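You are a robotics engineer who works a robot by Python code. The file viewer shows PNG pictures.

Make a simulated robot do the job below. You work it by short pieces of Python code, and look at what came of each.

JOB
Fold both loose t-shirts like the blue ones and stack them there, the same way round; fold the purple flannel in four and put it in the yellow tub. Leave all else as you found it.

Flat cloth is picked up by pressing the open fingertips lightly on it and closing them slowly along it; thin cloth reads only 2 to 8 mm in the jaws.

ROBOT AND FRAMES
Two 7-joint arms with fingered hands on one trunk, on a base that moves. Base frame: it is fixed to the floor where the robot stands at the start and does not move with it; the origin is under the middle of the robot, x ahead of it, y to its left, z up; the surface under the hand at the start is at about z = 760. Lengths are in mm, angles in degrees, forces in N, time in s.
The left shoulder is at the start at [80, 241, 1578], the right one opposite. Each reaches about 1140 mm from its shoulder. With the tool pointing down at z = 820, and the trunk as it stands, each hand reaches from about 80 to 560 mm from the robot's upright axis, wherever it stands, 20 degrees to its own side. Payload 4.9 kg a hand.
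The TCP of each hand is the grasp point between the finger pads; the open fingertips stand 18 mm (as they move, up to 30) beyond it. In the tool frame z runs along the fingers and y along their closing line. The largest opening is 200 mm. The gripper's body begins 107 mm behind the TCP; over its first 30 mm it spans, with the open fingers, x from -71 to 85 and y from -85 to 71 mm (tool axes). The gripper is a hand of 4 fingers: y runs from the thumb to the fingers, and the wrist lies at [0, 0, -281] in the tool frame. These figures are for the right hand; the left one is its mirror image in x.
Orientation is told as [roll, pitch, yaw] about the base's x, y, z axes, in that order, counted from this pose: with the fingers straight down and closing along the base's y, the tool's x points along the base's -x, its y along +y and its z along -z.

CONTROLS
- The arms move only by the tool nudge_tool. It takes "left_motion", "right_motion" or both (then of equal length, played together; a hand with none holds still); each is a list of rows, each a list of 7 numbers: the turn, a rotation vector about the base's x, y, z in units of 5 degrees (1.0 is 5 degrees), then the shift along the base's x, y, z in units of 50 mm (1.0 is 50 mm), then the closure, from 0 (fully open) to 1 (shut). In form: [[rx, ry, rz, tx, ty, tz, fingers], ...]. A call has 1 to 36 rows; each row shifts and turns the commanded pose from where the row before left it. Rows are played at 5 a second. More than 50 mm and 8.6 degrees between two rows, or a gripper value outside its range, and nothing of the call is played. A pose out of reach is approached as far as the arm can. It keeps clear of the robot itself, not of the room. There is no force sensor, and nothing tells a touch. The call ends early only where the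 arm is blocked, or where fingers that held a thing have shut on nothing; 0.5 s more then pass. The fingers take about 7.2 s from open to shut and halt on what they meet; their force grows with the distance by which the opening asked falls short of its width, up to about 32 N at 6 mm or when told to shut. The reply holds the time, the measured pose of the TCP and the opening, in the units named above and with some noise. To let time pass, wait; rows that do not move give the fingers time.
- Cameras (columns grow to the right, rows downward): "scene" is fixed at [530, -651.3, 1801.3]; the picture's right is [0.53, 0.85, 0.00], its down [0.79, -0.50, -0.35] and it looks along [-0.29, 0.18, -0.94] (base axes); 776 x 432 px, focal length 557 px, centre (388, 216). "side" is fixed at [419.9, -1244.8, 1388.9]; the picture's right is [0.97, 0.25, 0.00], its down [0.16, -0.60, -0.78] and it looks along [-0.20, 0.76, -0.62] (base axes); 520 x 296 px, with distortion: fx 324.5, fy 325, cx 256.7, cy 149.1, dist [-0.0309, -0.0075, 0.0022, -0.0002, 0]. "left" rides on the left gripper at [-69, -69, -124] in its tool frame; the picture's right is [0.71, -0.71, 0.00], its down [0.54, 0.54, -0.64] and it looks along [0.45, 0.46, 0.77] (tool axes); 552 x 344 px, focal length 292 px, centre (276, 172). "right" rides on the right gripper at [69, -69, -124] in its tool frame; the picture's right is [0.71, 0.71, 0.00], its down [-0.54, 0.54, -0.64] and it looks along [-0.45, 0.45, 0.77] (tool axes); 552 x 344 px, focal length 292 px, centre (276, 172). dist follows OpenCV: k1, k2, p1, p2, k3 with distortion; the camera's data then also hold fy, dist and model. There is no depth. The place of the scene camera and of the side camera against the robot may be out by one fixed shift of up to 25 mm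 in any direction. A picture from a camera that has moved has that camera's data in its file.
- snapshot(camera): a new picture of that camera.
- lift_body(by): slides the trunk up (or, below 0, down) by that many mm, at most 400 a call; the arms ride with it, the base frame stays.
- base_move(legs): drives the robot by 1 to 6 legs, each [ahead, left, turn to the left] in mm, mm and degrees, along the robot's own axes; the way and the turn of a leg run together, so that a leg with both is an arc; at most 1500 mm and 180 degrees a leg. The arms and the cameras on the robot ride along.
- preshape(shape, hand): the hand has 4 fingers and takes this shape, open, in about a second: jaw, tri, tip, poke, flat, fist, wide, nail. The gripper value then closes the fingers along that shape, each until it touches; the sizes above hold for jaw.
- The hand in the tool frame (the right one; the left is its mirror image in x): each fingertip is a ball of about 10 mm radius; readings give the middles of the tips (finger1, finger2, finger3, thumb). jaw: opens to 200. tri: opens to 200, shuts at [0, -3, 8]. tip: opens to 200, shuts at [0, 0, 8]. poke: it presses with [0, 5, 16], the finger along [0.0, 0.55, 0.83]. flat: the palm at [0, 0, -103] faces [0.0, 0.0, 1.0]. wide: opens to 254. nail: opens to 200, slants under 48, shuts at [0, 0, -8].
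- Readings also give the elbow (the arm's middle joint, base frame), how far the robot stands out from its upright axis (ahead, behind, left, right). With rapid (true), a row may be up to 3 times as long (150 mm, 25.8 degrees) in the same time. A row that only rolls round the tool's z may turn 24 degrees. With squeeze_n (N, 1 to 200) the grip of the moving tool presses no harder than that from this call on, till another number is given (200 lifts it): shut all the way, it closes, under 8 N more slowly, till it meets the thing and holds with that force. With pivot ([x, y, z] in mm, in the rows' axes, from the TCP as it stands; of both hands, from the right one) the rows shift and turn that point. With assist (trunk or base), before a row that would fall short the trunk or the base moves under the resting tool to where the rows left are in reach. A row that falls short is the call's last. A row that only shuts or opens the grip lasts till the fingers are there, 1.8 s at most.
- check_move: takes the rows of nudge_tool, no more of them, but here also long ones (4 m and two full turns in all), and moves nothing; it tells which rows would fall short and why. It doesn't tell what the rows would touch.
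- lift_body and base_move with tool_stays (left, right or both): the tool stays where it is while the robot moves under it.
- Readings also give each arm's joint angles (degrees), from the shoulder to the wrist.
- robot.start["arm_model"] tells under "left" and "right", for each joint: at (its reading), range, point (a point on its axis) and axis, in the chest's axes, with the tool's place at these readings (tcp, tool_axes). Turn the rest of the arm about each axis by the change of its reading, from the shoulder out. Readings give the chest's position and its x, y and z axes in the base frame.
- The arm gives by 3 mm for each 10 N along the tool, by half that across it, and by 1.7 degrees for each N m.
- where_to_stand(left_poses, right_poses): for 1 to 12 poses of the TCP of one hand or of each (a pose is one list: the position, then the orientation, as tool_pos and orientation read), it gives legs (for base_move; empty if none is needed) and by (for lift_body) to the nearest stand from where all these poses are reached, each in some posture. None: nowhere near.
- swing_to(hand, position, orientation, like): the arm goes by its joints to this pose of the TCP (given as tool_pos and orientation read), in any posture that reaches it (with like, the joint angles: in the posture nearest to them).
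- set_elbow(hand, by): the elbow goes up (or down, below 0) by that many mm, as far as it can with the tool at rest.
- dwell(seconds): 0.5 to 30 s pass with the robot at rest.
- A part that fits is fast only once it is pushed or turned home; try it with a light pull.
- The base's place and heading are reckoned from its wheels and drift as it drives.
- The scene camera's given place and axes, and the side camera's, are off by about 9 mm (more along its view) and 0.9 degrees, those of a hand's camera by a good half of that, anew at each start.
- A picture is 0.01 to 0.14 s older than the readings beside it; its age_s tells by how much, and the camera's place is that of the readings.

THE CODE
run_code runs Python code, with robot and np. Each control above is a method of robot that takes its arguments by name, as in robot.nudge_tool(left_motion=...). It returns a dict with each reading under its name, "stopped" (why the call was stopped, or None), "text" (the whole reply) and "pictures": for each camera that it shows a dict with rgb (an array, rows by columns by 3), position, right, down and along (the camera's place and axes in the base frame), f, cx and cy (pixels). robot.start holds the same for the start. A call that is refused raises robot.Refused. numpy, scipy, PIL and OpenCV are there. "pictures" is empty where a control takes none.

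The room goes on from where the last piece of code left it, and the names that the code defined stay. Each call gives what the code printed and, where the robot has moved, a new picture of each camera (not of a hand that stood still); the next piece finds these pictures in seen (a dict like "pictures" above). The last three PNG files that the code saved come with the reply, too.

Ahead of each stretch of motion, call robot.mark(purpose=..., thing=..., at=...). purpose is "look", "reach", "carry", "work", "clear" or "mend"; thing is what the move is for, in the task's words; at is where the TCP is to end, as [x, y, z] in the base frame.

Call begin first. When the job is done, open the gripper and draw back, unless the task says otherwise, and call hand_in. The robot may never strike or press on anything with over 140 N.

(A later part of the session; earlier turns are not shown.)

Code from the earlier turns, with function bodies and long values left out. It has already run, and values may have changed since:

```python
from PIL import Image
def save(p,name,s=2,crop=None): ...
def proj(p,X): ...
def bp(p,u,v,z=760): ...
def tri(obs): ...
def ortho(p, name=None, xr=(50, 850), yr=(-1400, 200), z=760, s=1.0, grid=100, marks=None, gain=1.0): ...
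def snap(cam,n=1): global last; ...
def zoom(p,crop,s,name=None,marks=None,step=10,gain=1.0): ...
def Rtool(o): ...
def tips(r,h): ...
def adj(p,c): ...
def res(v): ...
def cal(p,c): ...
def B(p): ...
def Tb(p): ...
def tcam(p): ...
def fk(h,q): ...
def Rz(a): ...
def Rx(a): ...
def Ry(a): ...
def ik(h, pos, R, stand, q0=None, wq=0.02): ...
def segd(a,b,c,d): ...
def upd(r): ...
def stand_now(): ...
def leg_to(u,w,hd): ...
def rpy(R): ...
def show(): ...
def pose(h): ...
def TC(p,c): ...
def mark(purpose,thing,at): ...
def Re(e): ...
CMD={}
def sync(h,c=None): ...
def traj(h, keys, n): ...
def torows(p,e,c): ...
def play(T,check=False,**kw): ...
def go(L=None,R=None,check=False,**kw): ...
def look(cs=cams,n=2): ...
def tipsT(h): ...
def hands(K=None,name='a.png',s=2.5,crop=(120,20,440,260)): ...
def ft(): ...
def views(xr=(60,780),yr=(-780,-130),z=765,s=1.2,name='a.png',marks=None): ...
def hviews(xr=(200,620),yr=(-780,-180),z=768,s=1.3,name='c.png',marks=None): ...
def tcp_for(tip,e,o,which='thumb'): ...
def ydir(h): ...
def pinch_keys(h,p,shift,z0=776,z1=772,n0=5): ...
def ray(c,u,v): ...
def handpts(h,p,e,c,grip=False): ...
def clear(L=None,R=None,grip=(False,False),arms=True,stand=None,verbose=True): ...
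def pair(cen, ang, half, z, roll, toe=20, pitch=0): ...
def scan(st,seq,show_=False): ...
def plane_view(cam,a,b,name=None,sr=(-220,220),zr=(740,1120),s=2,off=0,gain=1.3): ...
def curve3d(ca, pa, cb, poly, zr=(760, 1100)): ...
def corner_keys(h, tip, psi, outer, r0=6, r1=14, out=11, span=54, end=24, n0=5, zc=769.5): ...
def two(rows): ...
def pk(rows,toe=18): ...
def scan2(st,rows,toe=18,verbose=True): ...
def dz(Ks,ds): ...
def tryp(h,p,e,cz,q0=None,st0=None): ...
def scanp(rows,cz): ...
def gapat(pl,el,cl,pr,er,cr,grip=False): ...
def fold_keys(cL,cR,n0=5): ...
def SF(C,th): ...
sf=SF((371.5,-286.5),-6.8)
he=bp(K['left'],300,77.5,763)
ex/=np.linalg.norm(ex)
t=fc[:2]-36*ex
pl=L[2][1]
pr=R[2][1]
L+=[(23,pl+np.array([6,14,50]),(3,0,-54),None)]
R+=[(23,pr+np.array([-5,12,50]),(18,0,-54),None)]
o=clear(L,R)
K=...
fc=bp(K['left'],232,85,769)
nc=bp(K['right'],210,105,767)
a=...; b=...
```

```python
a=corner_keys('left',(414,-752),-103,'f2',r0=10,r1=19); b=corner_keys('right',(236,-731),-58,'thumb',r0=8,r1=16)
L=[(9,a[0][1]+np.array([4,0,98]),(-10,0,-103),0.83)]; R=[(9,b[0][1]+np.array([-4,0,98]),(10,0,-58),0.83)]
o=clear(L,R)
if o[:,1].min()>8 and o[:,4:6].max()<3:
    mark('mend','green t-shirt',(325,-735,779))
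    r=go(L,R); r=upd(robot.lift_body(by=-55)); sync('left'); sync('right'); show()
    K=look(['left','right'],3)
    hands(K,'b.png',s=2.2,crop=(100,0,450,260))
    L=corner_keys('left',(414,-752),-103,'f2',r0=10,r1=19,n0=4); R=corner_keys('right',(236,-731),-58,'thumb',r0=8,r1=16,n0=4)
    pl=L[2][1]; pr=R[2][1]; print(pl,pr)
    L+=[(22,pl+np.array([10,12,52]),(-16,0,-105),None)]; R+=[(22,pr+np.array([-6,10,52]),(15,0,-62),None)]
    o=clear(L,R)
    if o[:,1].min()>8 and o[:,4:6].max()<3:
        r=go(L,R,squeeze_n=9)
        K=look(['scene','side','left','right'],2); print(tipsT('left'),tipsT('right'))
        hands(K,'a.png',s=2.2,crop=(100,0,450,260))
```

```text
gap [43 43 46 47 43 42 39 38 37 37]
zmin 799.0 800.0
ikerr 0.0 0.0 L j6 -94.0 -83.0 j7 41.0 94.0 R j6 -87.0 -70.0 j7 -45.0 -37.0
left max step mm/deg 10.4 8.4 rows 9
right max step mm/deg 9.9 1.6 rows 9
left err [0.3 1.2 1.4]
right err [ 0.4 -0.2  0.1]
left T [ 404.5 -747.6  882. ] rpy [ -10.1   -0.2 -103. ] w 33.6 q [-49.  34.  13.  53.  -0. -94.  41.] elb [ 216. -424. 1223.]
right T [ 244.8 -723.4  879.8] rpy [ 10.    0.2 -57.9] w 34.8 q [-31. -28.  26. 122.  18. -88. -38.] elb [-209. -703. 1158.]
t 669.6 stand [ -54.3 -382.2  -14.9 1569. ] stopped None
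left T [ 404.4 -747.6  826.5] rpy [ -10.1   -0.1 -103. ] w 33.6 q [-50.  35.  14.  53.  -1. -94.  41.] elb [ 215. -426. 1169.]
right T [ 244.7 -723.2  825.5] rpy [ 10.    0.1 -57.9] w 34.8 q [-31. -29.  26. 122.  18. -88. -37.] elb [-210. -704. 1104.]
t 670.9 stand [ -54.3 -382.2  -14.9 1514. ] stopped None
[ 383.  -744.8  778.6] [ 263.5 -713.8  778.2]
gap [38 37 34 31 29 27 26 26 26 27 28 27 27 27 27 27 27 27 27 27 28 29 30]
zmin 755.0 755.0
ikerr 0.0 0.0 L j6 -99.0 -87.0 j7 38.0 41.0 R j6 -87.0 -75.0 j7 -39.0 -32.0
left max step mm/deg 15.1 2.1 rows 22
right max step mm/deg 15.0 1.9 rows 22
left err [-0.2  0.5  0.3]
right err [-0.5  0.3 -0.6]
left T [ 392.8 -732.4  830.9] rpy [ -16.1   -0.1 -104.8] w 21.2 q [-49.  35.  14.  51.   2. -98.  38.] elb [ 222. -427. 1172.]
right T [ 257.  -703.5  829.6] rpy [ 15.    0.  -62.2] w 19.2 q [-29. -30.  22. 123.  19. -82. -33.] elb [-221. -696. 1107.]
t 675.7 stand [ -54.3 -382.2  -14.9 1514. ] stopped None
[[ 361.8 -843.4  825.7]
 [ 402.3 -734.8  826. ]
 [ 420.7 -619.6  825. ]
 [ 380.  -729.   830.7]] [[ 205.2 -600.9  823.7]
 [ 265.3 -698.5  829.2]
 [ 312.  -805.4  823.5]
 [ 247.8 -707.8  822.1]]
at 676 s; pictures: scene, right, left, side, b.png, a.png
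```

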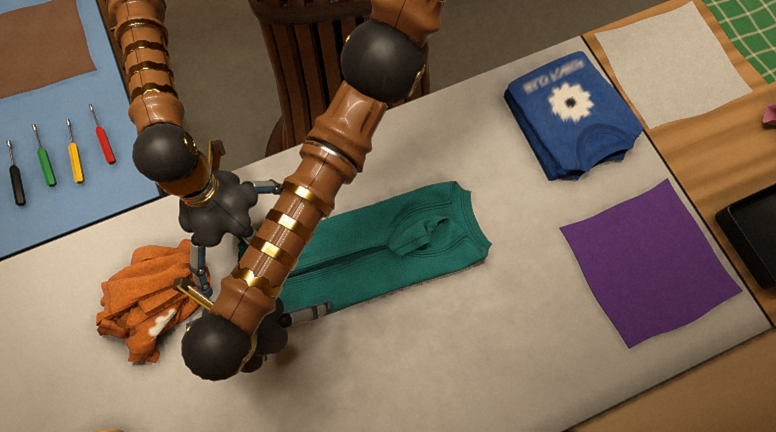

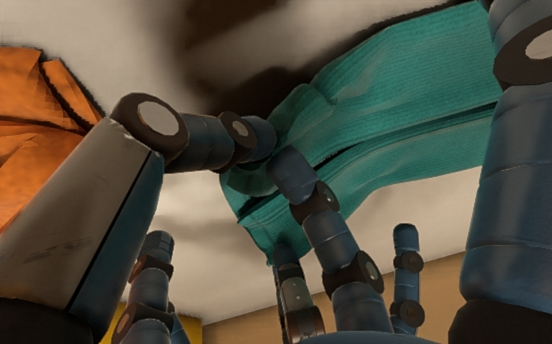

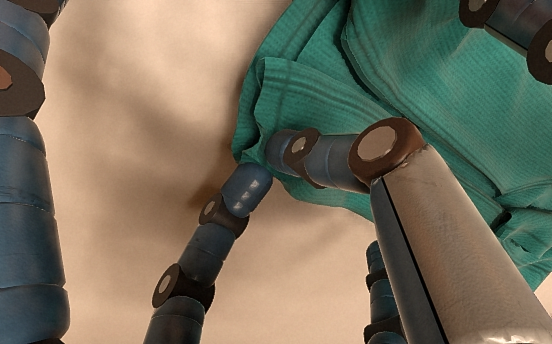

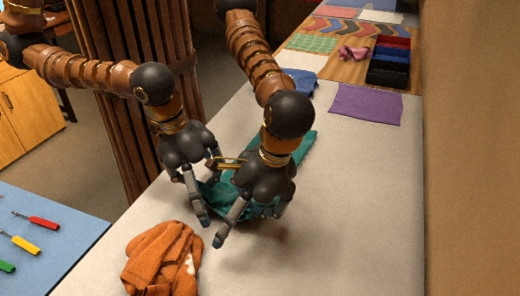

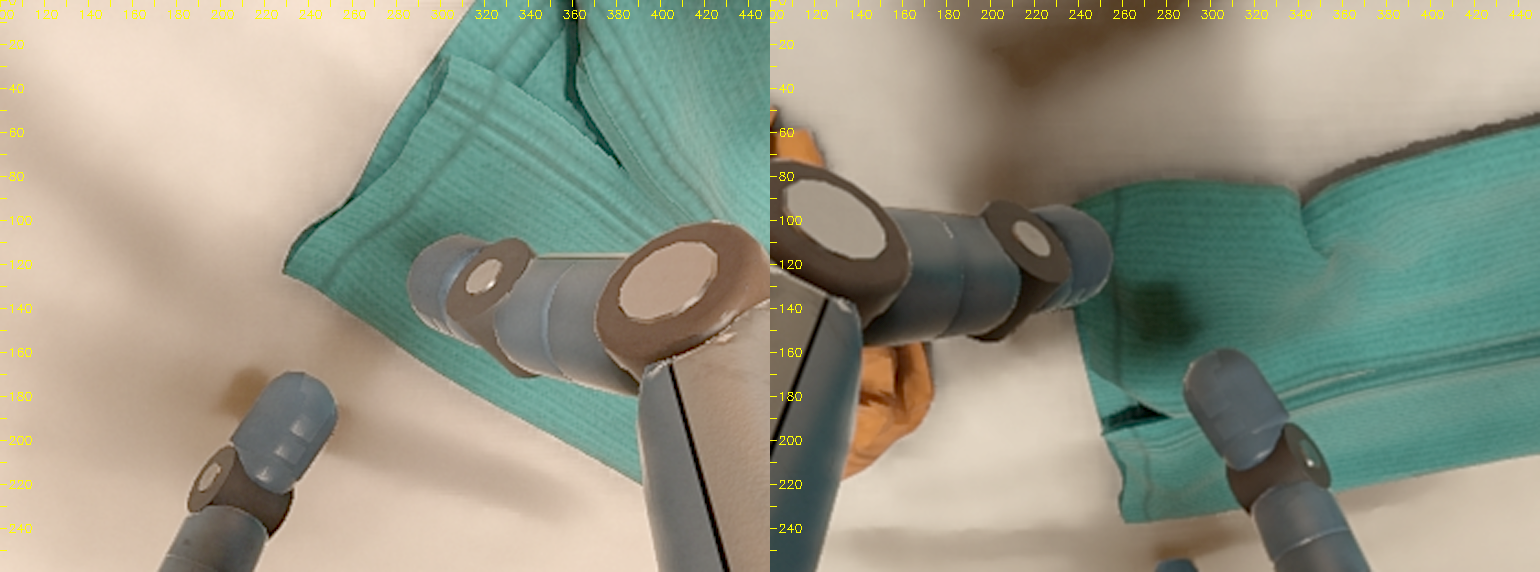

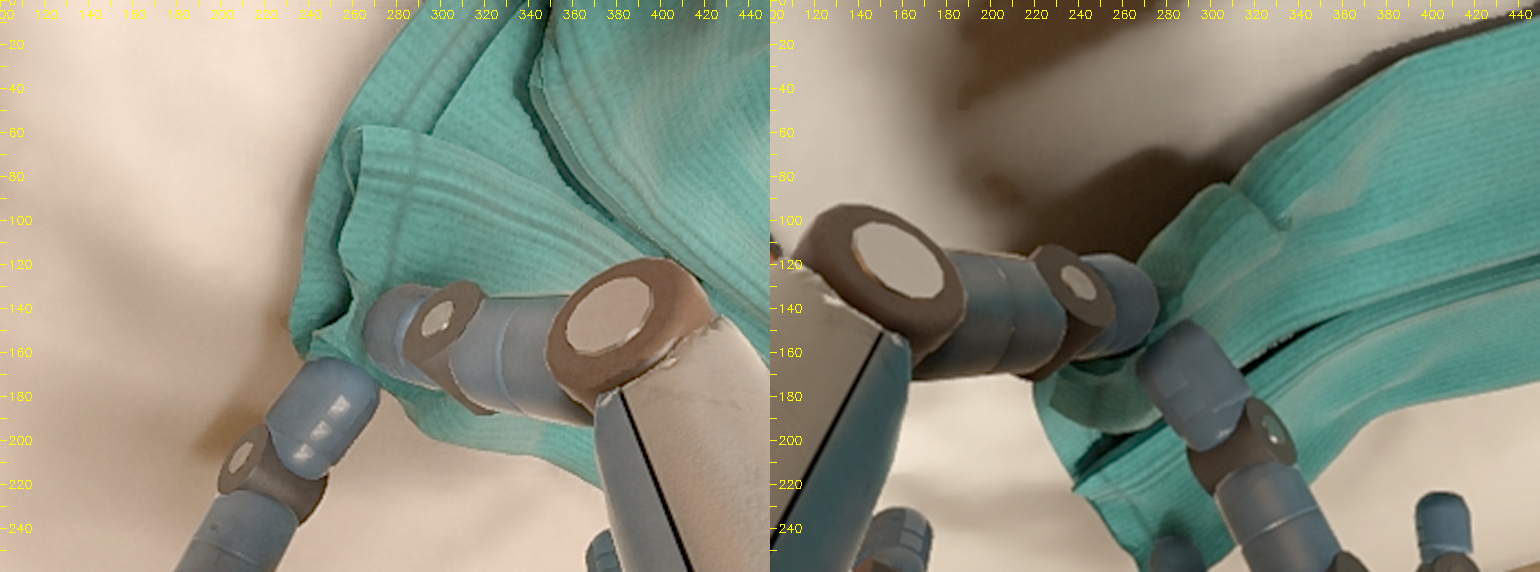

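```python
def sk(row,y,z,half,eL,eR,x0=-2): return (row,sf(x0+half,y,z),eL,None),(row,sf(x0-half,y,z),eR,None)
ks=[sk(5,380,866,77,(-17,0,-110),(17,0,-68)),sk(12,240,882,78,(-18,-4,-114),(18,-4,-72))]
L=[k[0] for k in ks]; R=[k[1] for k in ks]
o=clear(L,R,grip=(True,True))
if o[:,1].min()>8 and o[:,4:6].max()<3:
    mark('work','green t-shirt',sf(0,68,820))
    r=go(L,R)
    r=upd(robot.lift_body(by=176,tool_stays='both')); sync('left'); sync('right'); show()
    ks=[sk(6,120,850,78,(-18,-10,-116),(18,-10,-74)),sk(11,70,820,78,(-18,-16,-116),(18,-16,-74))]
    L=[k[0] for k in ks]; R=[k[1] for k in ks]
    o=clear(L,R,grip=(True,True))
    if o[:,1].min()>5 and o[:,4:6].max()<3:
        r=go(L,R)
    K=look(['scene','side','left','right'],3)
    Image.fromarray(np.hstack([ortho(K['scene'],None,xr=(160,560),yr=(-660,-160),z=785,s=1.6,grid=50,gain=1.3,marks=[sf(0,243,0)]),ortho(K['side'],None,xr=(160,560),yr=(-660,-160),z=785,s=1.6,grid=50,gain=1.3,marks=[sf(0,243,0)])])).save('c.png')
    hands(K,'a.png',s=1.45,crop=(0,0,552,344))
```

```text
gap [37 37 38 40 42 44 45 45 45 45 45 44 44]
zmin 808.0 808.0
ikerr 0.1 0.0 L j6 -114.0 -99.0 j7 27.0 38.0 R j6 -84.0 -82.0 j7 -33.0 2.0
left max step mm/deg 26.9 1.3 rows 12
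right max step mm/deg 27.0 1.7 rows 12
left err [0.  0.7 0.3]
right err [-0.1  0.9 -0.3]
left T [ 418.6 -533.1  882.3] rpy [ -18.2   -3.9 -113.8] w 20.8 q [   5.   20.  -43.   88.   27. -115.   34.] elb [ 255. -228. 1102.]
right T [ 263.6 -514.4  881.7] rpy [ 17.9  -3.6 -72.1] w 17.6 q [-29. -28.  -8. 130.  -8. -85.   1.] elb [-211. -672. 1100.]
t 679.4 stand [ -54.3 -382.2  -14.9 1513.6] stopped None
left T [ 418.7 -533.4  881.5] rpy [ -17.9   -3.9 -113.8] w 20.8 q [  0.  22. -44.  60.  27. -90.  28.] elb [ 261. -247. 1284.]
right T [ 263.9 -514.9  880.8] rpy [ 17.9  -4.  -72. ] w 17.6 q [-30. -26.  -6. 104.  -8. -61.   4.] elb [-195. -671. 1269.]
t 682.9 stand [ -54.3 -382.2  -14.9 1689.2] stopped None
gap [45 45 44 44 44 44 45 45 45 46 46 46]
zmin 770.0 770.0
ikerr 0.0 0.0 L j6 -92.0 -89.0 j7 -5.0 27.0 R j6 -70.0 -61.0 j7 5.0 45.0
left max step mm/deg 27.8 1.6 rows 11
right max step mm/deg 27.7 1.6 rows 11
left err [ 0.3 -0.5  0.9]
right err [0.2 1.1 0.5]
left T [ 439.  -365.5  820.9] rpy [ -18.2  -16.  -116.1] w 20.8 q [ 22.  12. -38.  60.  24. -88.  -5.] elb [ 213. -179. 1259.]
right T [ 283.9 -345.5  820.5] rpy [ 18. -16. -74.] w 17.6 q [-33.  -4. -35.  76. -28. -69.  44.] elb [ -45. -613. 1241.]
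t 686.2 stand [ -54.3 -382.2  -14.9 1689.2] stopped None
at 686 s; pictures: scene, right, left, side, c.png, a.png
```

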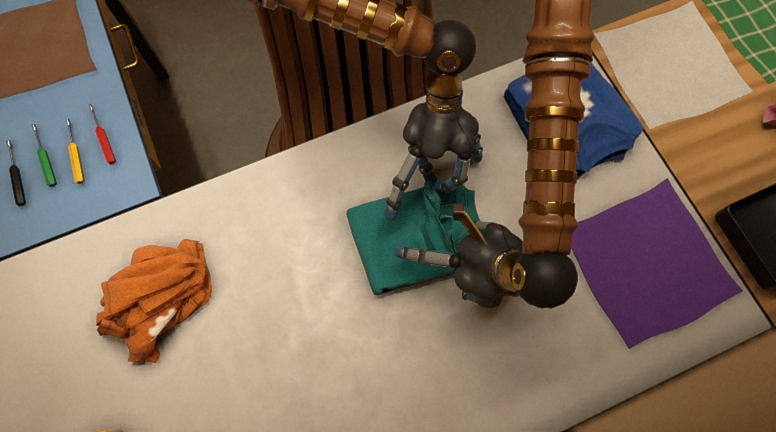

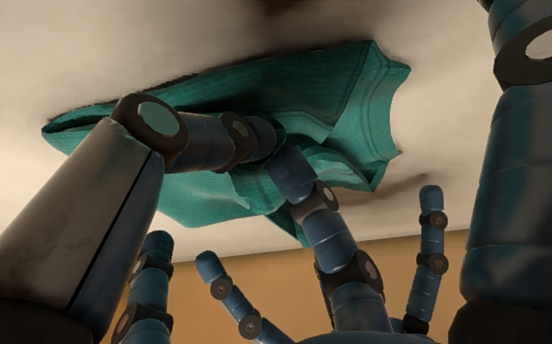

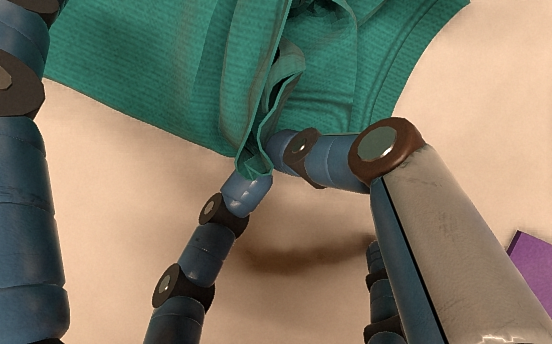

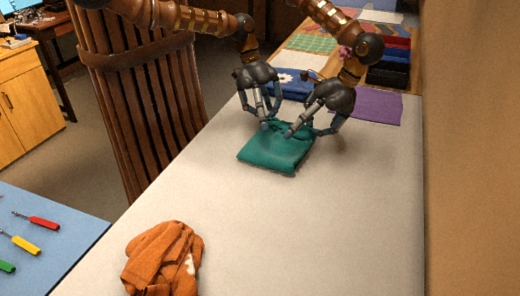

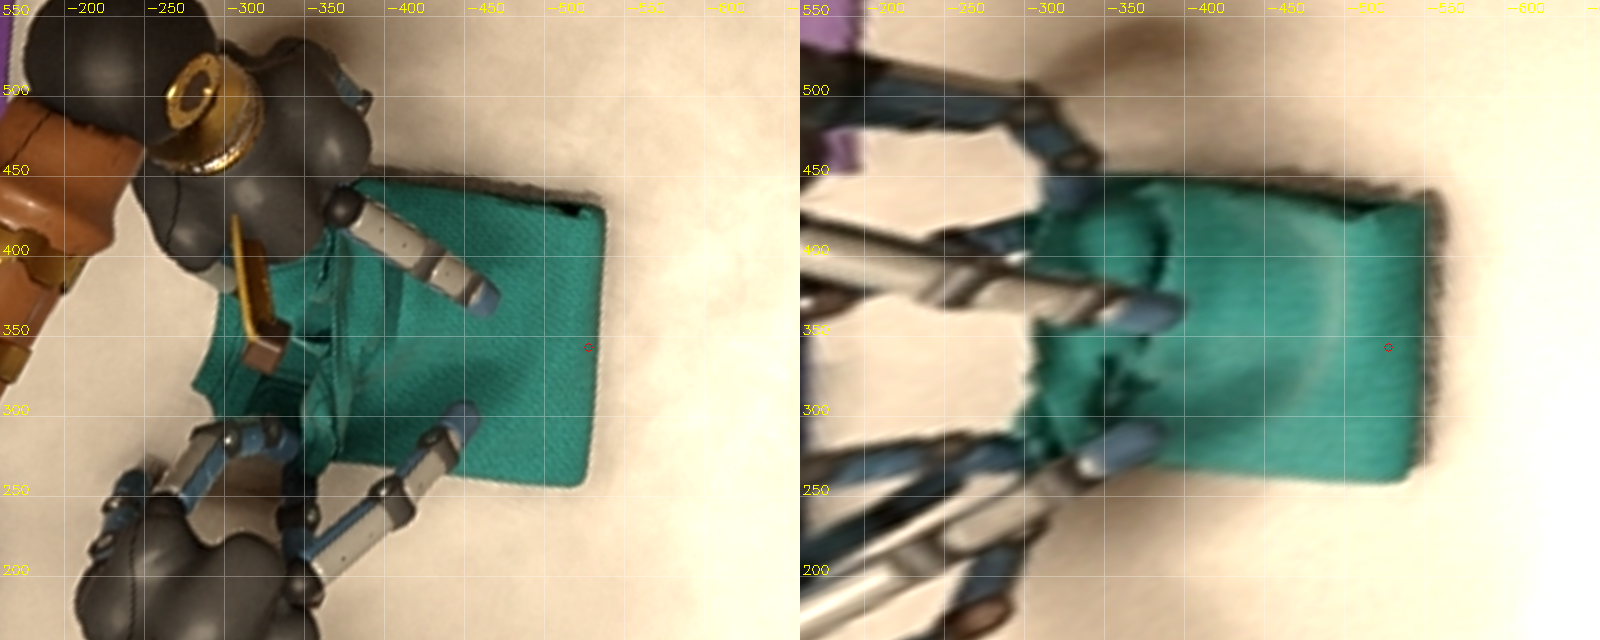

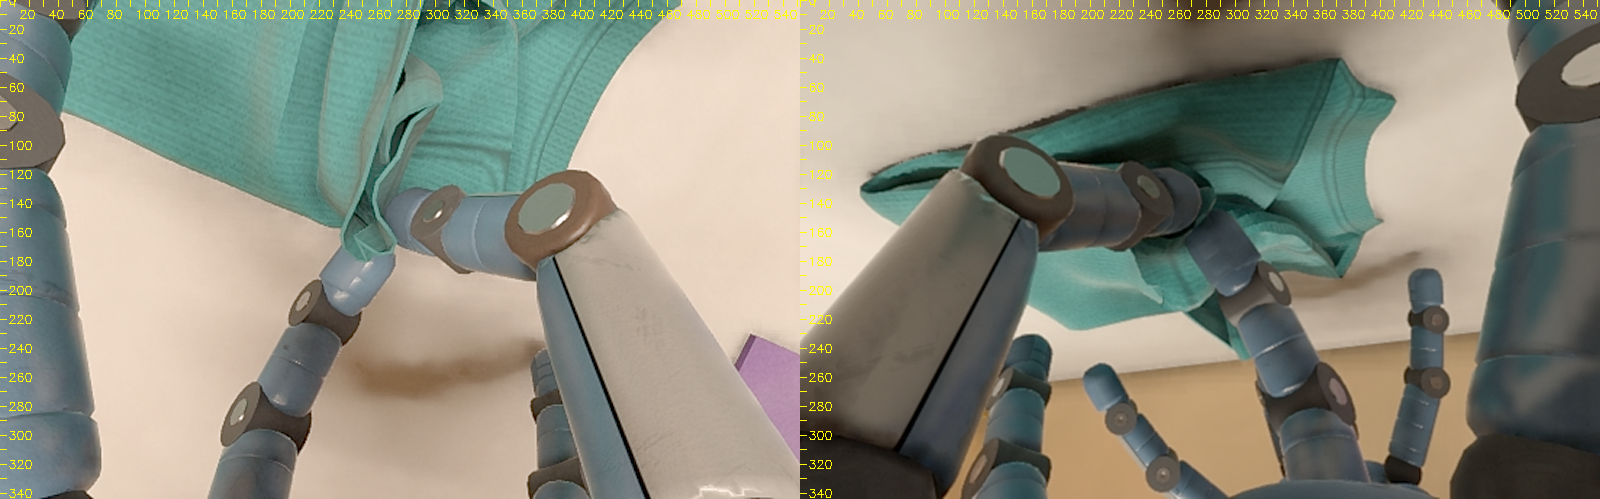

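```python
ks=[sk(3,56,819,78,(-18,-16,-116),(18,-16,-74)),sk(6,50,820,80,(-18,-16,-116),(18,-16,-74)),sk(11,20,824,88,(-18,-14,-114),(18,-14,-76)),sk(15,8,868,100,(-16,-4,-104),(16,-2,-84))]
L=[k[0][:3]+(c,) for k,c in zip(ks,(1,0.88,0.8,0.76))]; R=[k[1][:3]+(c,) for k,c in zip(ks,(1,0.88,0.8,0.76))]
o=clear(L,R)
if o[:,1].min()>5 and o[:,4:6].max()<3:
    mark('clear','green t-shirt',sf(0,8,868))
    r=go(L,R)
    K=look(['scene','side','left','right'],4)
    Image.fromarray(np.hstack([ortho(K['scene'],None,xr=(160,560),yr=(-660,-160),z=785,s=1.6,grid=50,gain=1.3,marks=[sf(0,243,0)]),ortho(K['side'],None,xr=(160,560),yr=(-660,-160),z=785,s=1.6,grid=50,gain=1.3,marks=[sf(0,243,0)])])).save('c.png')
    hands(K,'a.png',s=1.45,crop=(0,0,552,344))
```

```text
gap [41 41 40 41 42 43 45 47 51 56 62 68 57 38 26 23]
zmin 778.0 778.0
ikerr 0.0 0.0 L j6 -96.0 -89.0 j7 -9.0 5.0 R j6 -73.0 -70.0 j7 45.0 54.0
left max step mm/deg 16.0 4.9 rows 15
right max step mm/deg 16.0 5.0 rows 15
left err [-0.2 -0.3  0.8]
right err [-0.6  0.7  0.3]
left T [ 467.6 -306.3  868.8] rpy [ -16.1   -4.2 -104.2] w 47.2 q [ 29.   6. -35.  75.  10. -96.   6.] elb [ 171. -174. 1249.]
right T [ 268.6 -281.7  868.3] rpy [ 16.1  -2.2 -84.2] w 48.4 q [-33.  -4. -36.  84. -16. -73.  51.] elb [ -44. -611. 1241.]
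t 690.2 stand [ -54.3 -382.2  -14.9 1689.2] stopped None
at 690 s; pictures: scene, right, left, side, c.png, a.png
```

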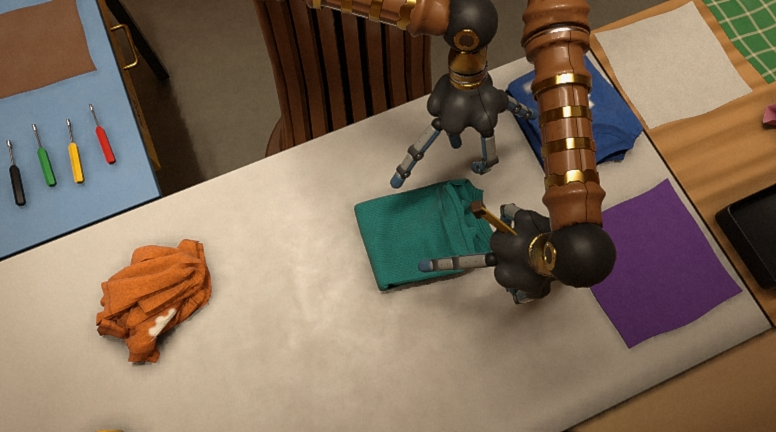

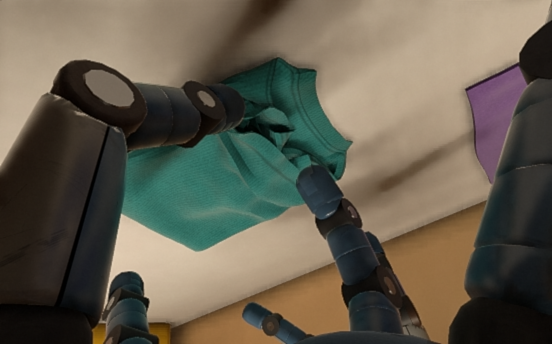

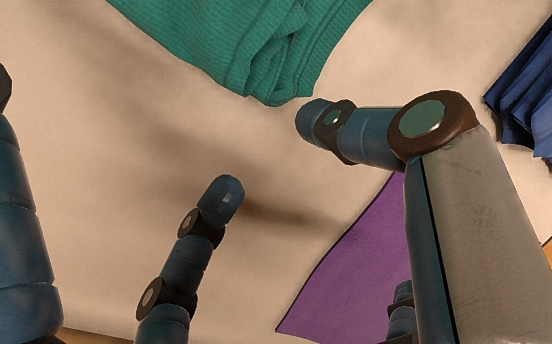

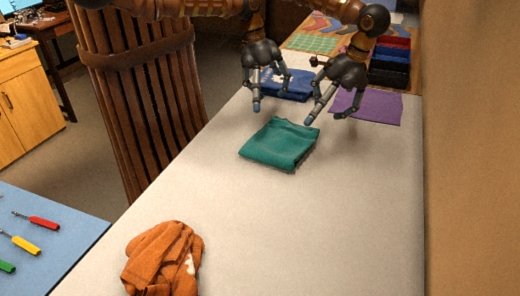

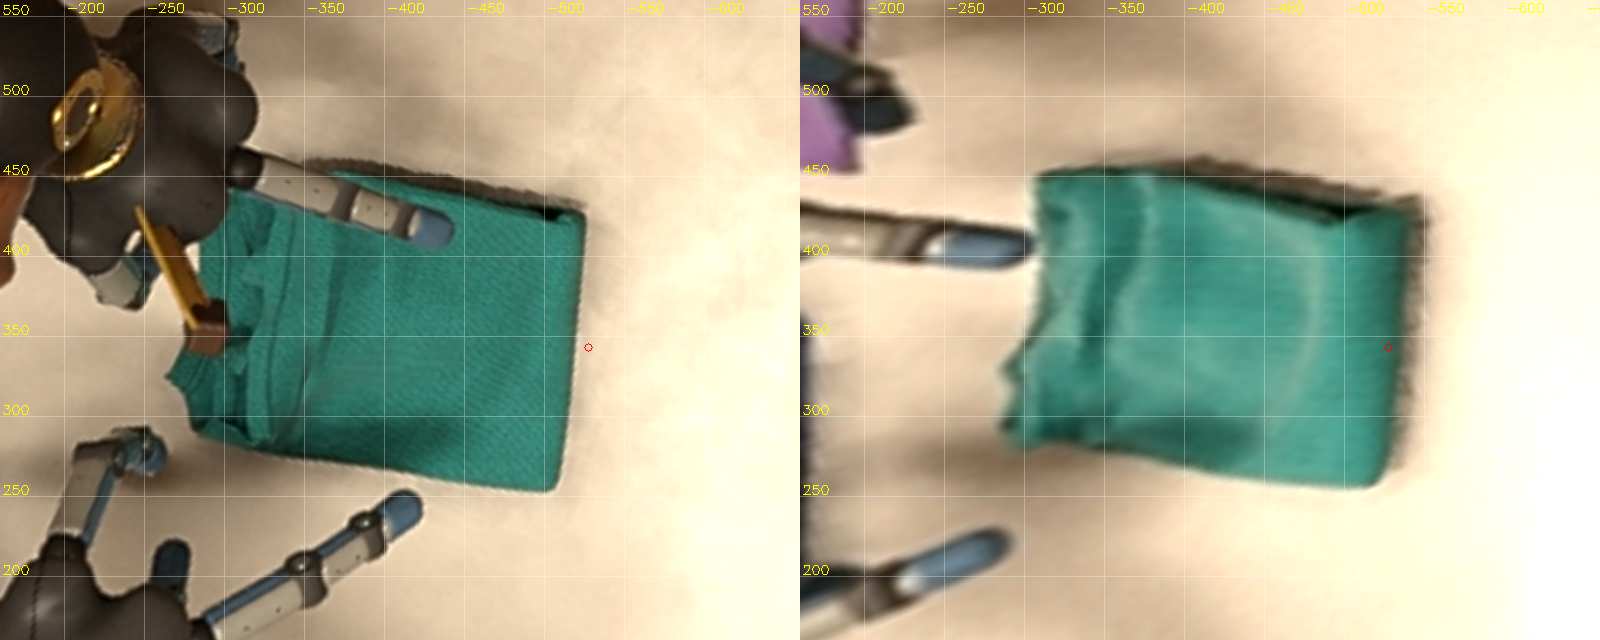

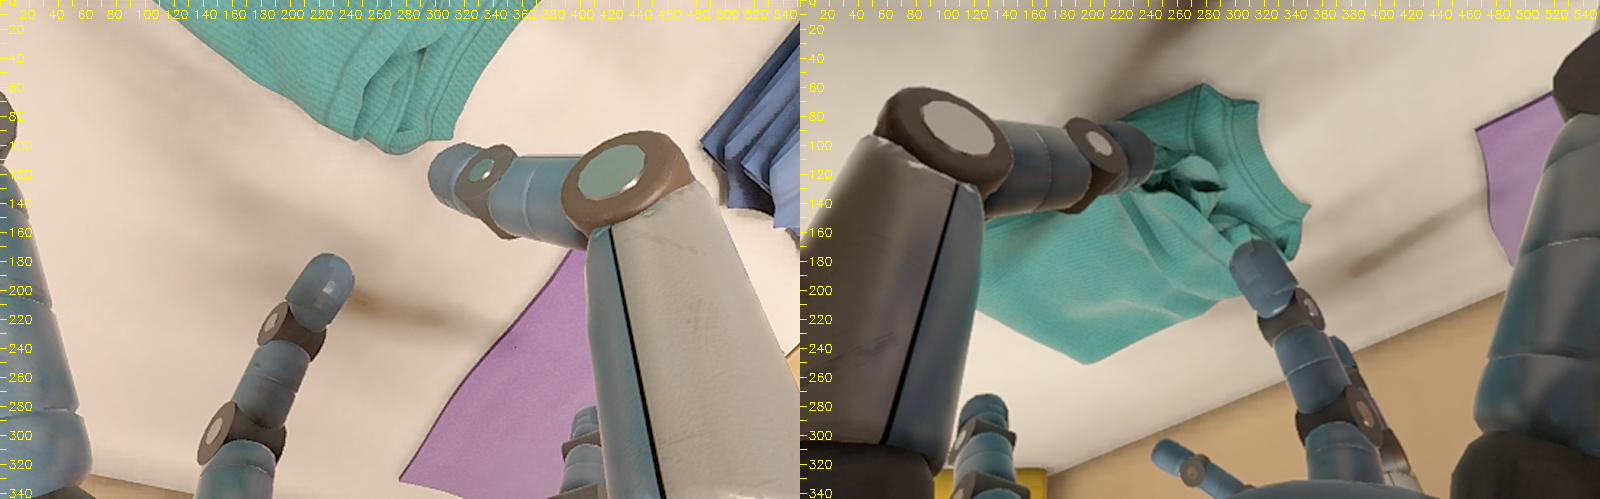

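```python
K=look(['scene','side','left','right'],8)
Image.fromarray(np.hstack([zoom(K['left'],(190,0,380,130),4.2,gain=1.7),zoom(K['right'],(190,45,380,175),4.2,gain=2.6)])).save('a.png')
Image.fromarray(np.hstack([zoom(K['scene'],(410,165,510,275),8,gain=2.0),zoom(K['side'],(232,100,327,210),8,gain=2.0)])).save('b.png')
print('near shoulder',tri([(K['right'],278,57),(K['scene'],467.5,180)]),'near hem',tri([(K['right'],243,100),(K['scene'],449,183)]))
print('far',bp(K['left'],268,106,778),bp(K['left'],312,96,765),bp(K['left'],243,97,785),bp(K['left'],283,100,790))
```

```text
near shoulder (array([ 286.6, -271.7,  761.7]), [3.542705591856528, 3.542705591856479]) near hem (array([ 285. , -311.9,  779.1]), [5.440541994804105, 5.440541994804058])
far [ 449.5 -302.5  778. ] [ 426.5 -270.9  765. ] [ 451.5 -323.8  785. ] [ 438.7 -297.3  790. ]
at 690 s; pictures: a.png, b.png
```

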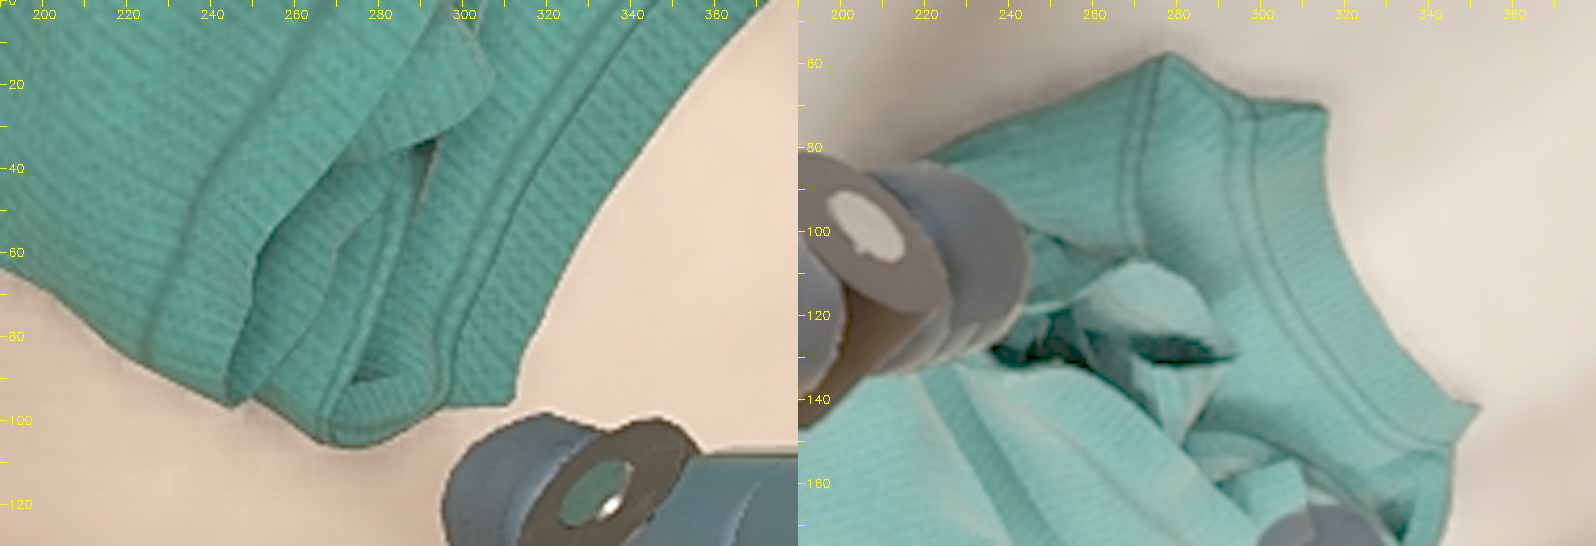

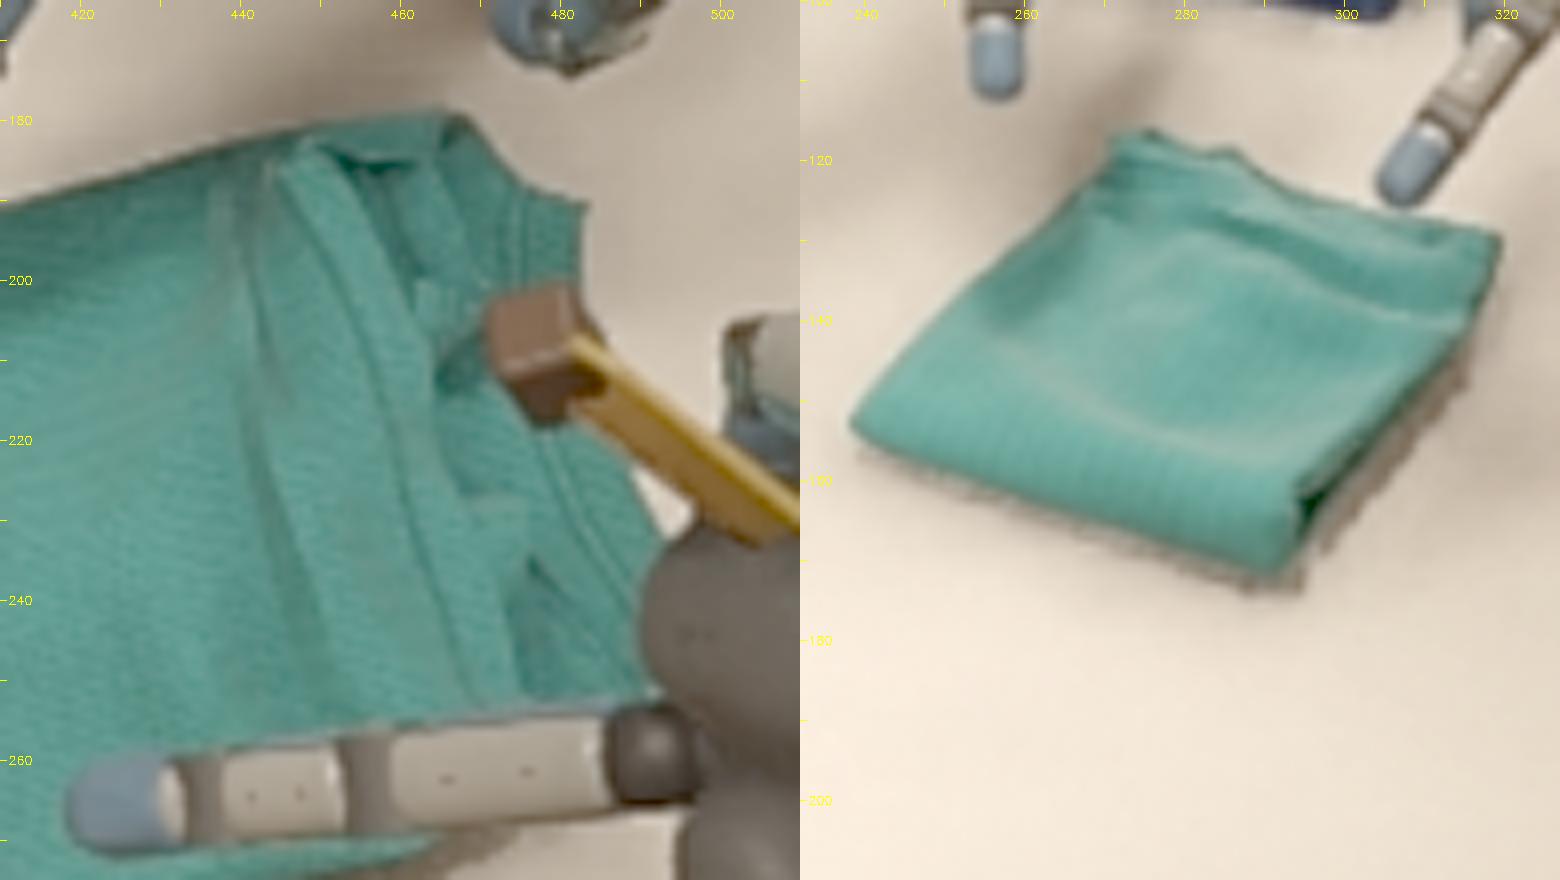

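```python
for pl_,pr_ in[(-84,-108),(-88,-104),(-92,-100),(-80,-104)]:
    a=corner_keys('left',(450,-316),pl_,'f2',r0=18,r1=23,n0=5,end=22); b=corner_keys('right',(286,-290),pr_,'thumb',r0=18,r1=23,n0=5,end=22)
    print(pl_,pr_,[round(gapat(a[i][1],a[i][2],a[i][3],b[i][1],b[i][2],b[i][3],i==2)) for i in range(3)],a[0][1].round(),a[2][1].round(),b[0][1].round(),b[2][1].round())
    o=clear(a[:3],b[:3])
```

```text
-84 -108 [25, 24, 26] [ 438. -317.  786.] [ 421. -319.  779.] [ 298. -294.  786.] [ 314. -299.  779.]
gap [22 26 31 39 31 25 24 24 24 24 24 24 25 26]
zmin 755.0 755.0
ikerr 0.0 0.0 L j6 -96.0 -83.0 j7 5.0 25.0 R j6 -73.0 -63.0 j7 52.0 91.0
-88 -104 [24, 23, 25] [ 438. -316.  786.] [ 421. -317.  779.] [ 298. -293.  786.] [ 314. -297.  779.]
gap [22 26 32 41 30 24 23 22 23 23 23 23 23 25]
zmin 755.0 755.0
ikerr 0.0 0.0 L j6 -96.0 -84.0 j7 5.0 23.0 R j6 -73.0 -61.0 j7 52.0 87.0
-92 -100 [23, 22, 24] [ 438. -316.  786.] [ 421. -315.  779.] [ 298. -292.  786.] [ 315. -295.  779.]
gap [22 27 33 41 30 23 22 22 22 22 22 22 22 24]
zmin 755.0 755.0
ikerr 0.0 0.0 L j6 -96.0 -84.0 j7 5.0 20.0 R j6 -73.0 -60.0 j7 52.0 82.0
-80 -104 [27, 27, 28] [ 438. -318.  786.] [ 421. -321.  779.] [ 298. -293.  786.] [ 314. -297.  779.]
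gap [22 26 32 40 33 27 26 26 26 27 26 26 27 28]
zmin 755.0 755.0
ikerr 0.0 0.0 L j6 -96.0 -83.0 j7 5.0 28.0 R j6 -73.0 -61.0 j7 52.0 87.0
at 690 s; pictures: none, as the robot has not moved
```

```python
L=[(6,(443,-341,835),(-18,0,-80),0.83),(10,(442,-341,788),None,None),(11,None,None,None),(17,(444,-314,788),None,None)]
R=[(6,(289,-329,835),(18,0,-108),0.83),(10,(290,-329,788),None,None),(11,None,None,None),(17,(294,-297,788),None,None)]
o=clear(L,R)
if o[:,1].min()>5 and o[:,4:6].max()<3:
    mark('work','green t-shirt',(369,-305,788))
    r=go(L,R)
    K=look(['scene','side','left','right'],5); print(tipsT('left'),tipsT('right'))
    Image.fromarray(np.hstack([ortho(K['scene'],None,xr=(160,560),yr=(-660,-160),z=785,s=1.6,grid=50,gain=1.3,marks=[sf(0,243,0)]),ortho(K['side'],None,xr=(160,560),yr=(-660,-160),z=785,s=1.6,grid=50,gain=1.3,marks=[sf(0,243,0)])])).save('c.png')
    hands(K,'a.png',s=2.2,crop=(100,30,450,290))
```

```text
gap [22 24 26 27 29 32 36 37 36 36 36 36 36 36 35 35 35 35]
zmin 760.0 760.0
ikerr 0.0 0.0 L j6 -96.0 -82.0 j7 5.0 31.0 R j6 -73.0 -64.0 j7 52.0 85.0
left max step mm/deg 15.7 5.9 rows 17
right max step mm/deg 15.7 5.8 rows 17
left err [ 0.1 -0.2 -0.2]
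right err [-1.  -0.   0.4]
left T [ 444.1 -314.2  787.8] rpy [-18.3  -0.2 -80.2] w 32.8 q [ 27.   9. -36.  60.  15. -83.  29.] elb [ 189. -172. 1253.]
right T [ 293.  -297.   788.4] rpy [  17.9   -0.4 -108.1] w 34.0 q [-35.   5. -40.  65. -16. -66.  84.] elb [  16. -587. 1247.]
t 693.9 stand [ -54.3 -382.2  -14.9 1689.8] stopped None
[[ 473.9 -457.1  800.3]
 [ 466.  -310.9  772.5]
 [ 423.6 -169.3  799.6]
 [ 417.9 -319.1  788.5]] [[ 335.4 -157.4  799.5]
 [ 319.9 -305.5  789. ]
 [ 243.7 -434.1  801.9]
 [ 270.5 -289.1  772.5]]
at 694 s; pictures: scene, right, left, side, c.png, a.png
```

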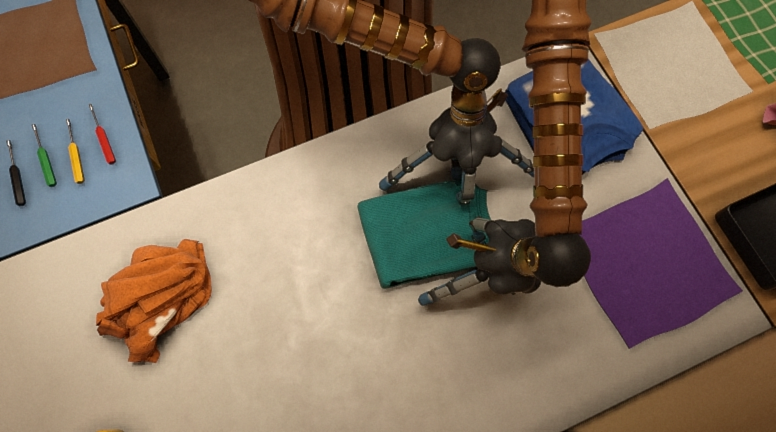

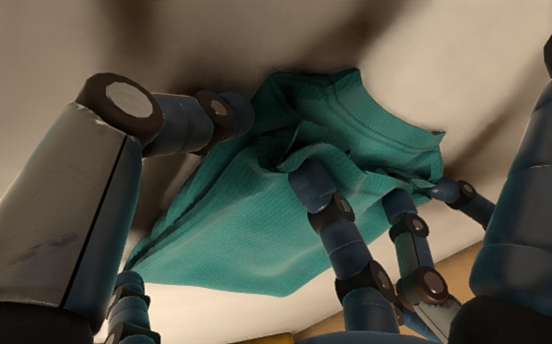

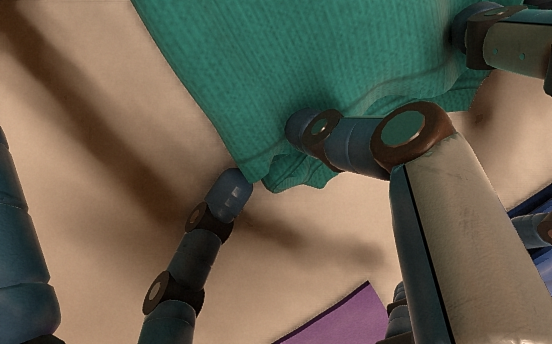

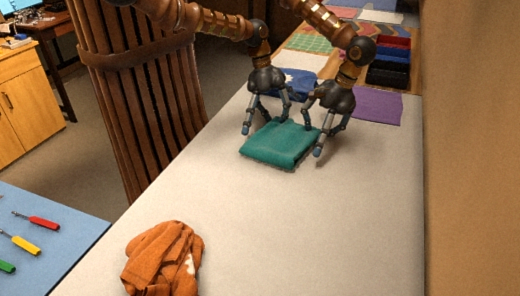

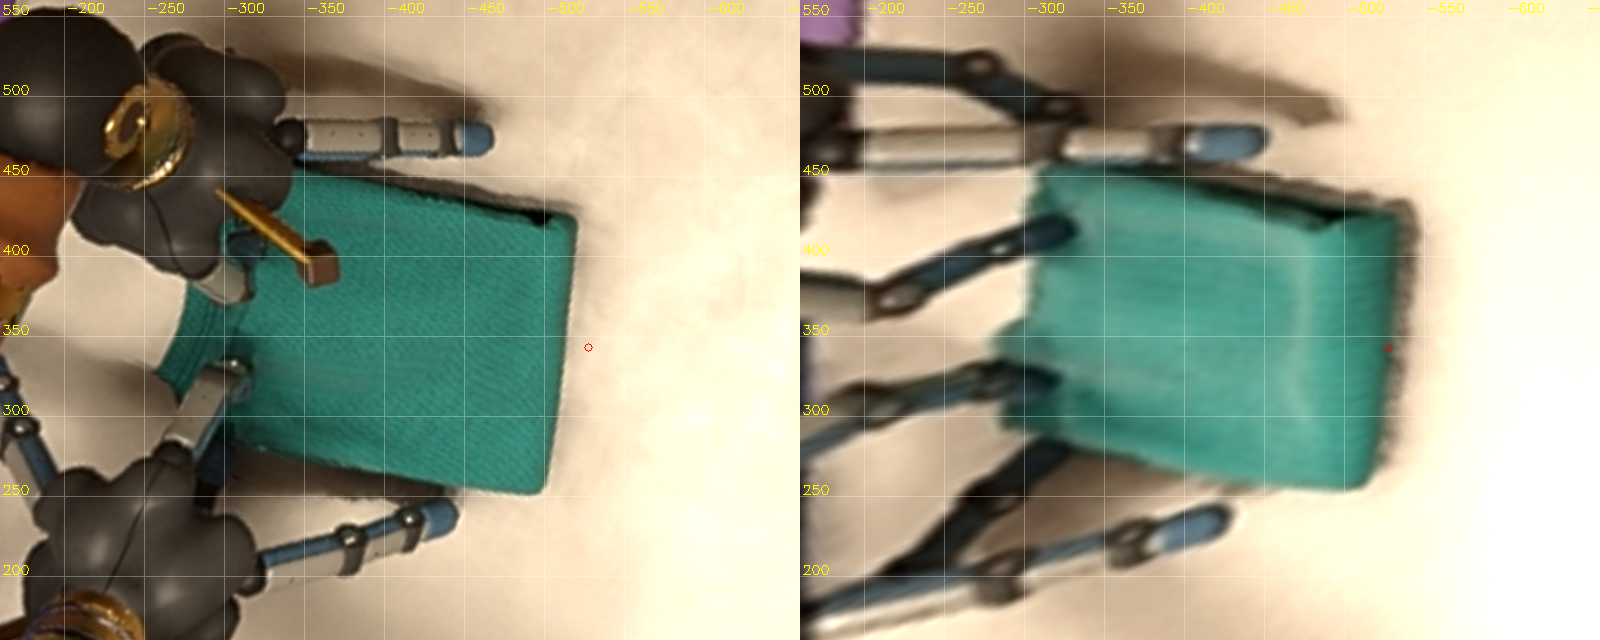

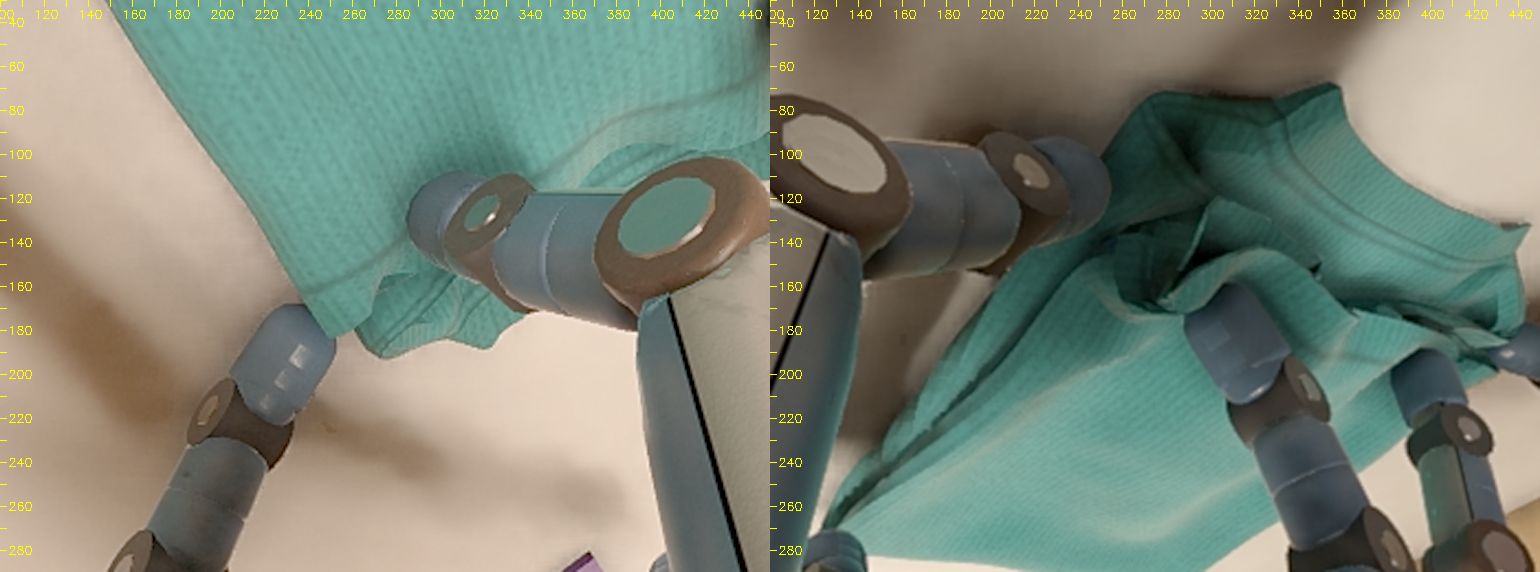

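```python
show()
K=look()
ortho(K['scene'],'a.png',xr=(50,800),yr=(-1250,150),z=775,s=1.0)
hands(K,'b.png')
ortho(K['side'],'c.png',xr=(50,600),yr=(-650,150),z=775,s=1.6)
```

```text
left T [ 444.1 -314.2  787.8] rpy [-18.3  -0.2 -80.2] w 32.8 q [ 27.   9. -36.  60.  15. -83.  29.] elb [ 189. -172. 1253.]
right T [ 293.  -297.   788.4] rpy [  17.9   -0.4 -108.1] w 34.0 q [-35.   5. -40.  65. -16. -66.  84.] elb [  16. -587. 1247.]
t 693.9 stand [ -54.3 -382.2  -14.9 1689.8] stopped None
at 694 s; pictures: a.png, b.png, c.png
```

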